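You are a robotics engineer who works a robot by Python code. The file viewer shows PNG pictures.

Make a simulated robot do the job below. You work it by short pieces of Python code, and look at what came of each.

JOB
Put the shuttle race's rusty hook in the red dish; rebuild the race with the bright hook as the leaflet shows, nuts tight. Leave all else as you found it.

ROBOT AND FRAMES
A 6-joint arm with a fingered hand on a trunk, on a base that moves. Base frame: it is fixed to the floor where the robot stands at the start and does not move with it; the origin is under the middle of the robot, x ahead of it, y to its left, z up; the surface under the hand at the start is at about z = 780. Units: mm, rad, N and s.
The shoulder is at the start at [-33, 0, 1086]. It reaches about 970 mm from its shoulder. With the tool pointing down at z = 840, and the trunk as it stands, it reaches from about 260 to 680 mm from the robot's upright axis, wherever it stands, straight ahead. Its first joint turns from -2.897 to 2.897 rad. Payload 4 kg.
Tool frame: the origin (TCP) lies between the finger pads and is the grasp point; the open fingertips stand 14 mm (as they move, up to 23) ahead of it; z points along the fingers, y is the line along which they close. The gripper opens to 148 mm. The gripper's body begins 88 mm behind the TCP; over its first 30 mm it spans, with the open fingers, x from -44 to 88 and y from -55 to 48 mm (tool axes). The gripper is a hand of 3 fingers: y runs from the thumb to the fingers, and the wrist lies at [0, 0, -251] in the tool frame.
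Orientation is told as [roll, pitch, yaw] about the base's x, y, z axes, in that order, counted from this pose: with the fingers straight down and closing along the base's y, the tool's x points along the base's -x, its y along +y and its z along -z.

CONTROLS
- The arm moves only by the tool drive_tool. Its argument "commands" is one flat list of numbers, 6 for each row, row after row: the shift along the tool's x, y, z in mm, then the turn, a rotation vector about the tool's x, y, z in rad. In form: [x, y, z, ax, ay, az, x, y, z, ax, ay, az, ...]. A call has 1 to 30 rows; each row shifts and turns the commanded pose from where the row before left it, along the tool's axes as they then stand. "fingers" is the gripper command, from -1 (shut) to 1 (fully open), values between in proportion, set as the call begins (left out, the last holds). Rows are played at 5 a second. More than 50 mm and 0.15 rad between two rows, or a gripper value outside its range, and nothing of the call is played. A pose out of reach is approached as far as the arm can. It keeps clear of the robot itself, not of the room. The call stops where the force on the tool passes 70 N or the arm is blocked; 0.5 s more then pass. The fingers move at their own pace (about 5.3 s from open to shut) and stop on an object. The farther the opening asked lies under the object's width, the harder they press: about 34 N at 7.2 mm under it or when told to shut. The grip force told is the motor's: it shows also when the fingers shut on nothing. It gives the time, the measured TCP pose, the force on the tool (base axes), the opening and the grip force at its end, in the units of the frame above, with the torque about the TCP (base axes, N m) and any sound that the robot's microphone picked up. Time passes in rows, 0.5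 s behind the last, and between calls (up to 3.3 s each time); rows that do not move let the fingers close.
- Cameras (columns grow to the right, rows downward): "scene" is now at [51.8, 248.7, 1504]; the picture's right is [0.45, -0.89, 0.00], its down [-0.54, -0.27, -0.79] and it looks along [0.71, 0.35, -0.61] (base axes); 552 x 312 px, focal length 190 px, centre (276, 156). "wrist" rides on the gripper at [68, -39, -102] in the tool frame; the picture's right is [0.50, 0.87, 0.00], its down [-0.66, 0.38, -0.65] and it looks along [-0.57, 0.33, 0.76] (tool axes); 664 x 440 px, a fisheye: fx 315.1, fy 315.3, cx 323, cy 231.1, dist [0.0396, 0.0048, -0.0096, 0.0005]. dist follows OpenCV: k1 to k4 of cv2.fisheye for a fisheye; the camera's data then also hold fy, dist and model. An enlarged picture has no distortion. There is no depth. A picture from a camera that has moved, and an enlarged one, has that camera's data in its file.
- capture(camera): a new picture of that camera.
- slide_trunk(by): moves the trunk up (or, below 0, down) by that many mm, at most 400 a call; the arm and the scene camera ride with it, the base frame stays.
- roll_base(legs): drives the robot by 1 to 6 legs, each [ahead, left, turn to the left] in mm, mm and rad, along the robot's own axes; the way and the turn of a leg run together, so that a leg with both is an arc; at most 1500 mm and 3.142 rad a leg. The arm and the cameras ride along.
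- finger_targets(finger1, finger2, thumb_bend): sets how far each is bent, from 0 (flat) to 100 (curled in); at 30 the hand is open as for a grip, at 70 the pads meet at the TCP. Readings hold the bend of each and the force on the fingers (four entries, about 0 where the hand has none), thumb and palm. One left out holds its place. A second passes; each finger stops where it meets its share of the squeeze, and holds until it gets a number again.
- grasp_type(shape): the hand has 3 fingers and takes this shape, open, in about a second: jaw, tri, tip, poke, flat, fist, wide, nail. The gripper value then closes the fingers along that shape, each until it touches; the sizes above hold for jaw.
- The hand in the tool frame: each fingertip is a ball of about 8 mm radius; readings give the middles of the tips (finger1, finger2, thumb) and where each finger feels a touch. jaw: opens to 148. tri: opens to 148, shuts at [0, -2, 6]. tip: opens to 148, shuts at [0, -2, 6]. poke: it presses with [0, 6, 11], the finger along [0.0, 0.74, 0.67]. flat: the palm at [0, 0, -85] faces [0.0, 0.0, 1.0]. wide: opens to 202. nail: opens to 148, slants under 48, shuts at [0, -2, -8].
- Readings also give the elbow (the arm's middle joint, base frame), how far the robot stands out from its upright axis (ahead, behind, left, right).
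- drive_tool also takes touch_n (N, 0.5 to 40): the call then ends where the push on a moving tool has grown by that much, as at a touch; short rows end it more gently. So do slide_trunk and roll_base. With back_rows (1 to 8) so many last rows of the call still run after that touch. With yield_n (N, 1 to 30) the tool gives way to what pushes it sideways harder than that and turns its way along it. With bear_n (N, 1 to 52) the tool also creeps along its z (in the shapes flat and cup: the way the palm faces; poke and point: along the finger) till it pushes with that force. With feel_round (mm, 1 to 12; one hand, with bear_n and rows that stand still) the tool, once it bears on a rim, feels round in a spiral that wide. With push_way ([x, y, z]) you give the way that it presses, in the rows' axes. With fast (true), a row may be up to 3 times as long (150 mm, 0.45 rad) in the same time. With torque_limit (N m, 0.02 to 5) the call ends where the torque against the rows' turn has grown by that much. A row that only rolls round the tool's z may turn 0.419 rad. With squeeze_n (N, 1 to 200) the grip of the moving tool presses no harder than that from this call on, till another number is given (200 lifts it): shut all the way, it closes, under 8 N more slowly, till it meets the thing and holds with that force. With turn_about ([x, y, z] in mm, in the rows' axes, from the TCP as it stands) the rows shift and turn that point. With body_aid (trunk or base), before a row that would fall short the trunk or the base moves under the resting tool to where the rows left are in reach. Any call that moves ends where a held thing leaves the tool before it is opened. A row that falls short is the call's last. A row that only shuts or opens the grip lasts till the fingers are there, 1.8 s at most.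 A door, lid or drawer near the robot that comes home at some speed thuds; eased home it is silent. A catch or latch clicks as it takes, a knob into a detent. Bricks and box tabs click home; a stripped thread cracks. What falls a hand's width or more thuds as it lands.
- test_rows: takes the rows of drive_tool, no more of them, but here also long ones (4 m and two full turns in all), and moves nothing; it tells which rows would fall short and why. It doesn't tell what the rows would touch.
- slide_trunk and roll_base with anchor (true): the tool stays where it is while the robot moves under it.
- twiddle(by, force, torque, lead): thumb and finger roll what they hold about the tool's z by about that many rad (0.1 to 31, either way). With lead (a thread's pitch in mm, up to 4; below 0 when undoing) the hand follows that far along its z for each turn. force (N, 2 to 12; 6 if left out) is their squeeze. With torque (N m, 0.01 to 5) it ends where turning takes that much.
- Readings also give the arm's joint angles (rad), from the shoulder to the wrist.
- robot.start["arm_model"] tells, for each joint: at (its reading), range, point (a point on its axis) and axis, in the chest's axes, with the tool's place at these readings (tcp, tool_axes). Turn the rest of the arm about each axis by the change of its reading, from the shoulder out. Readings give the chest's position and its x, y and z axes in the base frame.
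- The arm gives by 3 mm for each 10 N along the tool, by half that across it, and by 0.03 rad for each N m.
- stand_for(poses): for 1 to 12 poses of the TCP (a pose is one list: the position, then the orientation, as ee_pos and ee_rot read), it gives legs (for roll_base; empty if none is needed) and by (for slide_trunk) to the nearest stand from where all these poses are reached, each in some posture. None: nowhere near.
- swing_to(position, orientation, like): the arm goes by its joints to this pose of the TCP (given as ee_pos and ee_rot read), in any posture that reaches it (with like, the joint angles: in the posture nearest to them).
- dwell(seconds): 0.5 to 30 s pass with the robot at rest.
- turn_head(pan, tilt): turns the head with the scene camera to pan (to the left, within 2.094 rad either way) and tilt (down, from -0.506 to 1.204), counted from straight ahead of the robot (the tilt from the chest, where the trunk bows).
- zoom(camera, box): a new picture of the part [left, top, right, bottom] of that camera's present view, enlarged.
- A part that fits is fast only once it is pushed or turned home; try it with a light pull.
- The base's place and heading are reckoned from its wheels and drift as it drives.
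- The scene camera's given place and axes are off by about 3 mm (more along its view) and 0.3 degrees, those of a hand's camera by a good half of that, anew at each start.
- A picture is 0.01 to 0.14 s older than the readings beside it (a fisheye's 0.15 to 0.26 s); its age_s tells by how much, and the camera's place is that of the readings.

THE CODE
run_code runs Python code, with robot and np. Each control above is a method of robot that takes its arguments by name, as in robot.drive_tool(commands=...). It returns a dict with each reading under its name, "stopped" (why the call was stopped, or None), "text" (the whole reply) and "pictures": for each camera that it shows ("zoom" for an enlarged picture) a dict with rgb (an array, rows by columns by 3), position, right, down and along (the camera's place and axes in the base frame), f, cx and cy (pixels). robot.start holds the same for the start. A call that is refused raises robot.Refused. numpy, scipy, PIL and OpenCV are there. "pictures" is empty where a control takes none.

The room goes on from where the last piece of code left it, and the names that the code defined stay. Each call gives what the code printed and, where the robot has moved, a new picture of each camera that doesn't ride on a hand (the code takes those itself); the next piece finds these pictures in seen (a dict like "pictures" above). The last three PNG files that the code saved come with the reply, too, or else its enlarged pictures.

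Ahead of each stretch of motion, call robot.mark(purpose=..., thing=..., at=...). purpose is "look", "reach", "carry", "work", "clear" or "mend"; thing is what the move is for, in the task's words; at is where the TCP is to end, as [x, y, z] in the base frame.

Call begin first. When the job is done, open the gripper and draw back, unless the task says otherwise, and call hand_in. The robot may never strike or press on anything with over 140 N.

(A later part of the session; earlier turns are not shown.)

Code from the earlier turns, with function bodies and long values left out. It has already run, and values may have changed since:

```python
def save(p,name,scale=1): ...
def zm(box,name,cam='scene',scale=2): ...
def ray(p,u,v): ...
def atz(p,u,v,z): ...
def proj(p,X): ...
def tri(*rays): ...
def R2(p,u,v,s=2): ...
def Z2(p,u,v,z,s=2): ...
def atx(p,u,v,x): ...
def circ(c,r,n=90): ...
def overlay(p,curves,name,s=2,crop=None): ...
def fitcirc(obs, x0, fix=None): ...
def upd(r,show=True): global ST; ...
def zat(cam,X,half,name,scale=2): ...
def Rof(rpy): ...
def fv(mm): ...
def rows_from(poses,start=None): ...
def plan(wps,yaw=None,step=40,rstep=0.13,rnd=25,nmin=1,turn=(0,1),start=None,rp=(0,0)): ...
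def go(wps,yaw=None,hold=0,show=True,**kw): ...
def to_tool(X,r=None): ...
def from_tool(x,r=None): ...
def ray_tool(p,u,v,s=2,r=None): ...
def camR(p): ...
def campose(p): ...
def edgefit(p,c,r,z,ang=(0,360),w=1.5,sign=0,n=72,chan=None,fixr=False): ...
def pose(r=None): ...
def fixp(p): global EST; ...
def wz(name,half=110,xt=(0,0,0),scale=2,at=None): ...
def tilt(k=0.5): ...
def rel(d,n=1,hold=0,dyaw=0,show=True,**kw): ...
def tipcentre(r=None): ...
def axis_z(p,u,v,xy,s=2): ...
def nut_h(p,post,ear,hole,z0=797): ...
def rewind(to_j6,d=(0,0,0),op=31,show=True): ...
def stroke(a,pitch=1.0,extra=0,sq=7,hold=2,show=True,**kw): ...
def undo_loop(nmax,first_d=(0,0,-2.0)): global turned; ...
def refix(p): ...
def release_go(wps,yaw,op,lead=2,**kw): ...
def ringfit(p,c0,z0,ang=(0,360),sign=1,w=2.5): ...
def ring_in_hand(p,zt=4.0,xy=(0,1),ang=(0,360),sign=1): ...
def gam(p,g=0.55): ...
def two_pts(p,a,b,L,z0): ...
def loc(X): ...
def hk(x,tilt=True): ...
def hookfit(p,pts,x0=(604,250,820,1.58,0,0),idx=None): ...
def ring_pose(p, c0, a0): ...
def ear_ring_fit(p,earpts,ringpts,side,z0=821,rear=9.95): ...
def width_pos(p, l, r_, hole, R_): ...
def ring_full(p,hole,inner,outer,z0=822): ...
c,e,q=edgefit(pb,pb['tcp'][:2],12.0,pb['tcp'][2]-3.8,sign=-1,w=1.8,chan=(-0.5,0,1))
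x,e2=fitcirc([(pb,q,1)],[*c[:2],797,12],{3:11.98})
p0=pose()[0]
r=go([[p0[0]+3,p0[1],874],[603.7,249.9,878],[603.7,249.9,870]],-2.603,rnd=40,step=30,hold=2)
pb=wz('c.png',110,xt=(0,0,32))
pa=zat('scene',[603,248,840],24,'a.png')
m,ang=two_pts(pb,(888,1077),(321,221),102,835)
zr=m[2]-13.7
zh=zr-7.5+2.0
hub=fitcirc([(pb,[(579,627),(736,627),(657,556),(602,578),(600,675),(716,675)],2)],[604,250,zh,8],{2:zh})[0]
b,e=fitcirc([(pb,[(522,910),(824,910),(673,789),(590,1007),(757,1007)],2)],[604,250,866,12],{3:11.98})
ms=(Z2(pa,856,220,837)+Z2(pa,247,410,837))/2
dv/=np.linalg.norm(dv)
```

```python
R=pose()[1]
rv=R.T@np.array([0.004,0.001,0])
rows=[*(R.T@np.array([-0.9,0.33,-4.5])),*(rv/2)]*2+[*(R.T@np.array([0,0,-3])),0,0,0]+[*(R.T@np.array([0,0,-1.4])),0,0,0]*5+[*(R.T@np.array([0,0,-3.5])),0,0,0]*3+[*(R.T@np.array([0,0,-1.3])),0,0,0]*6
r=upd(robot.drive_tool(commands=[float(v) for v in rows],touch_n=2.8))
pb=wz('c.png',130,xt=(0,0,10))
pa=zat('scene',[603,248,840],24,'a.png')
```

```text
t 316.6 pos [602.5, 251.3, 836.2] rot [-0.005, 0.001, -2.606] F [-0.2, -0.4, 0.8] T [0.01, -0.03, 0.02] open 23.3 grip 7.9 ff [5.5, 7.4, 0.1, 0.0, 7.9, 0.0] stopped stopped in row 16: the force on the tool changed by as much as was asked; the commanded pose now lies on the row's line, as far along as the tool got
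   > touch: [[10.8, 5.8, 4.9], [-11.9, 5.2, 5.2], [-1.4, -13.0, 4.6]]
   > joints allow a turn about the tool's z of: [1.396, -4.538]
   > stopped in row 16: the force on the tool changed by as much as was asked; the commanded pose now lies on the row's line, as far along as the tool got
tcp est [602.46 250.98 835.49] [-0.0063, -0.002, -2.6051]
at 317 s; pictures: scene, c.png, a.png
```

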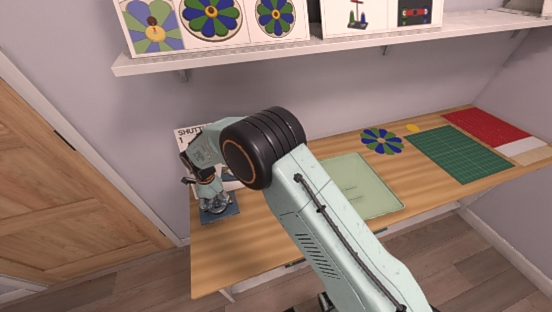

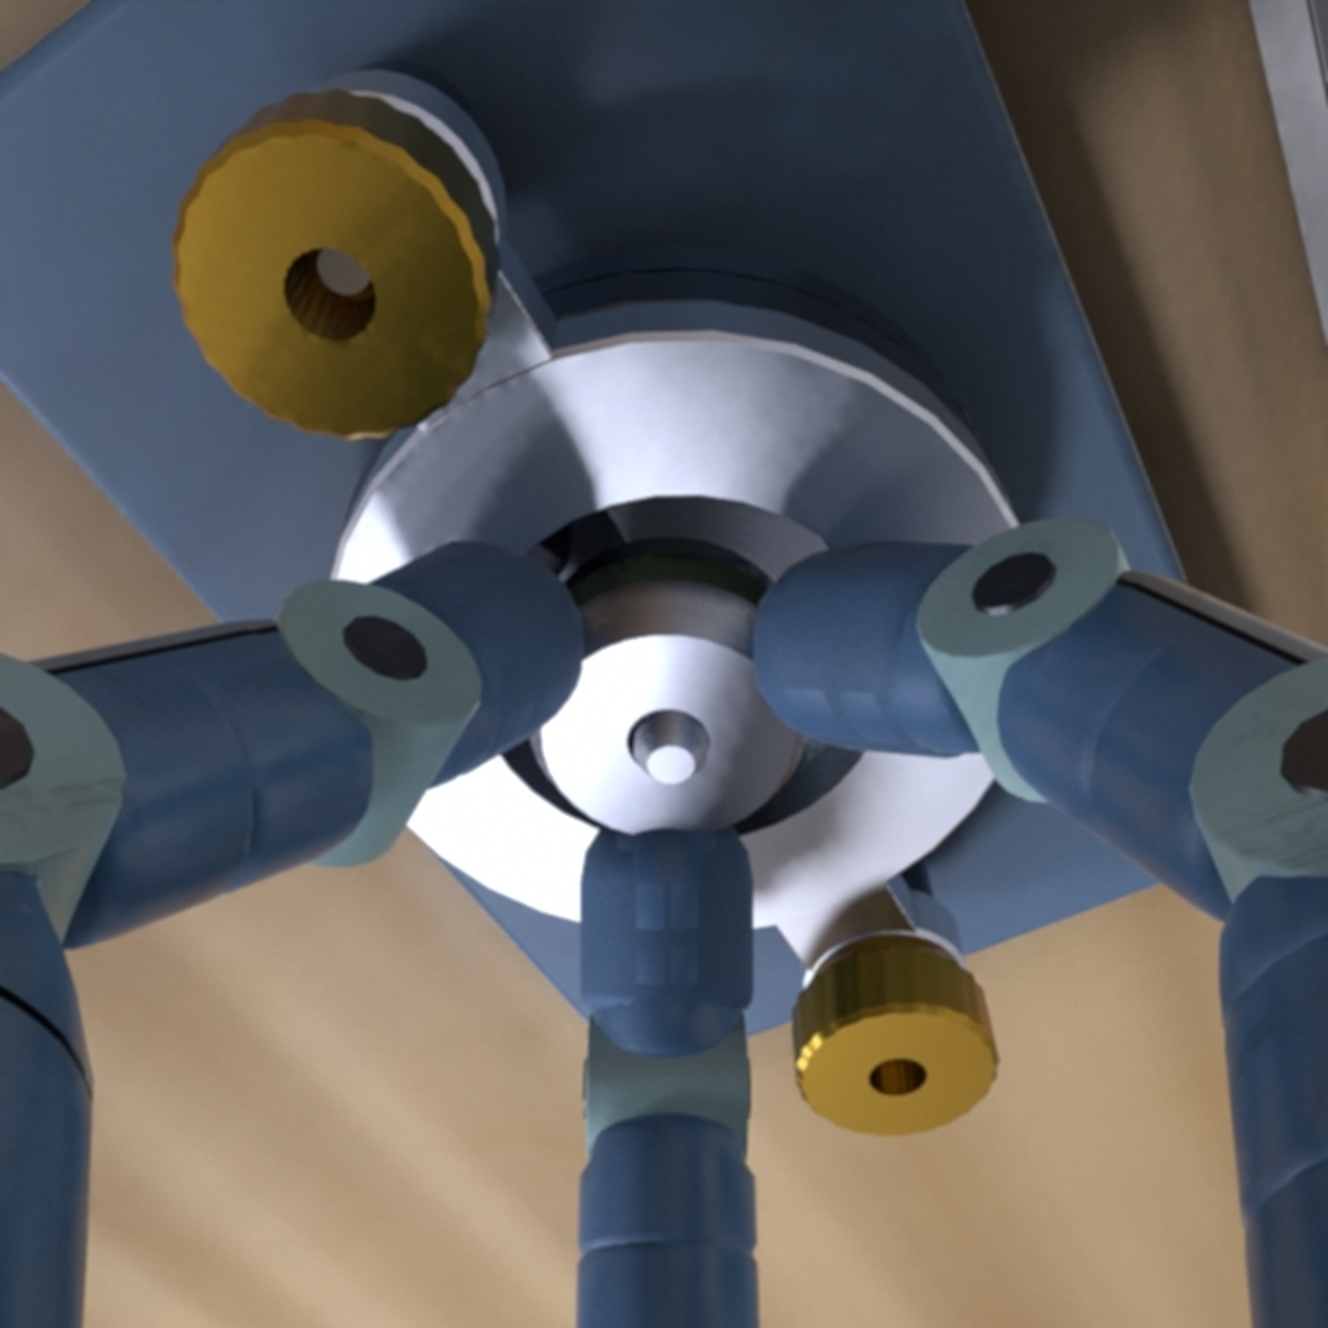

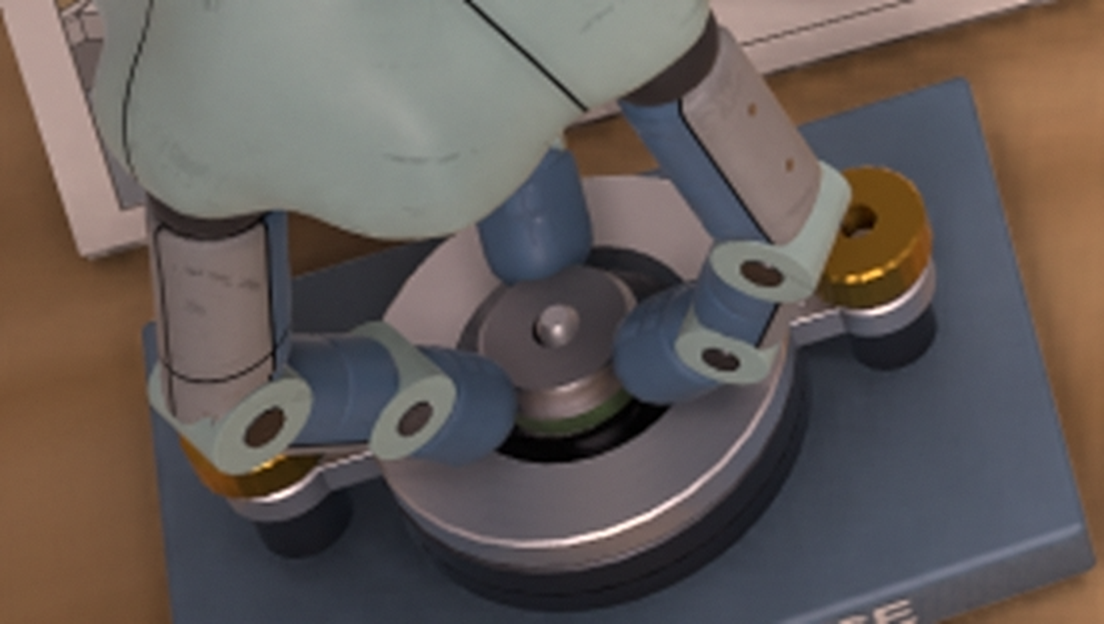

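```python
robot.mark(purpose='clear',thing='bobbin case',at=[470,60,940])
r=upd(robot.drive_tool(commands=[0]*6+[0,0,-5,0,0,0, 0,0,-12,0,0,0, 0,0,-15,0,0,0],fingers=fv(36)))
r=go([[590,235,905],[470,60,940]],None,rnd=40,step=35,nmin=17,fingers=1.0)
pa=zat('scene',[604,248,820],30,'a.png')
pc=zat('scene',[565,-122,790],26,'b.png',1)
Wf=robot.capture(camera='wrist')['pictures']['wrist']; save(Wf,'c.png',1.5)
```

```text
t 318.5 pos [604.0, 251.6, 868.2] rot [-0.005, 0.001, -2.606] F [0.8, 0.3, 0.7] T [-0.01, 0.0, -0.01] open 37.4 grip 0.0 ff [0.0, 0.1, 0.1, 0.0, 0.1, 0.1] stopped None
   > joints allow a turn about the tool's z of: [1.396, -4.538]
t 322.2 pos [469.9, 57.4, 941.0] rot [-0.008, 0.002, -2.605] F [0.2, 1.0, -0.3] T [-0.03, -0.02, -0.01] open 147.3 grip 0.1 ff [0.1, 0.1, 0.0, 0.0, 0.0, 0.1] stopped None
   > joints allow a turn about the tool's z of: [1.745, -4.189]
at 322 s; pictures: scene, a.png, b.png, c.png
```

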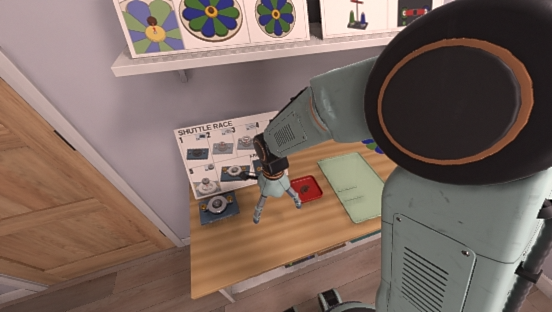

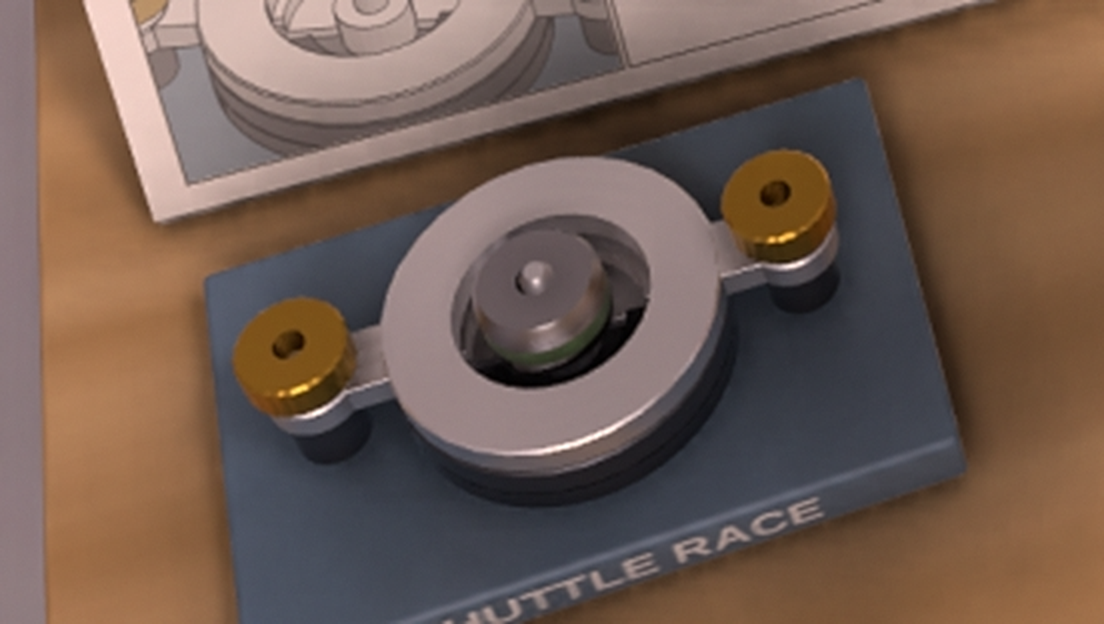

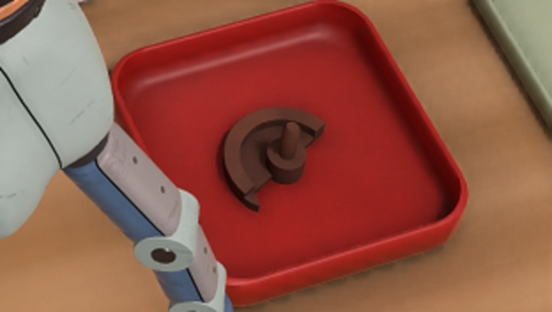

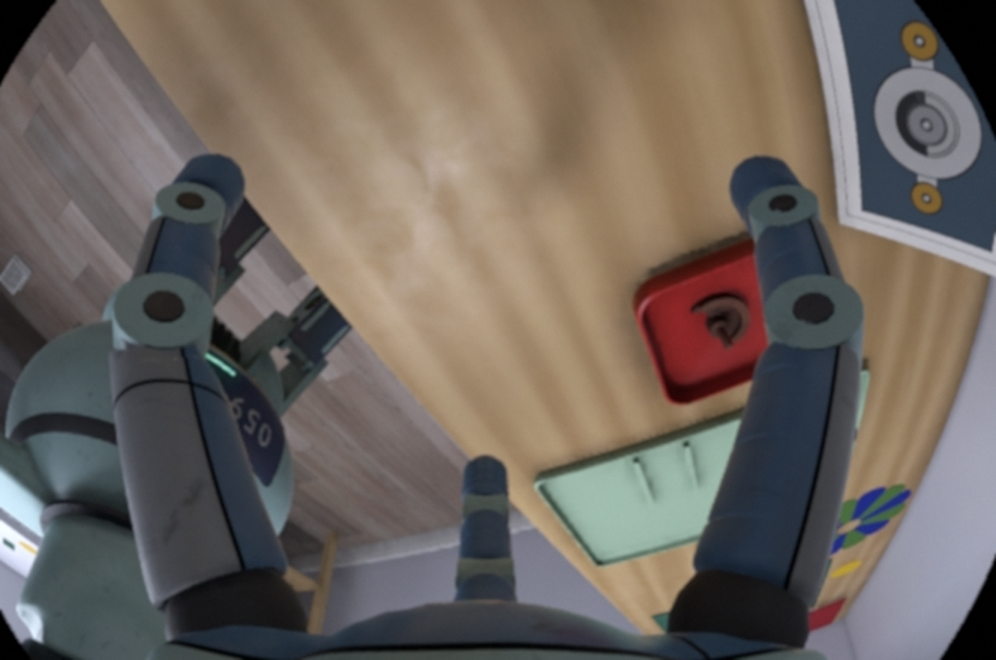

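Request:
hand_in()

```text
Handed in.
```

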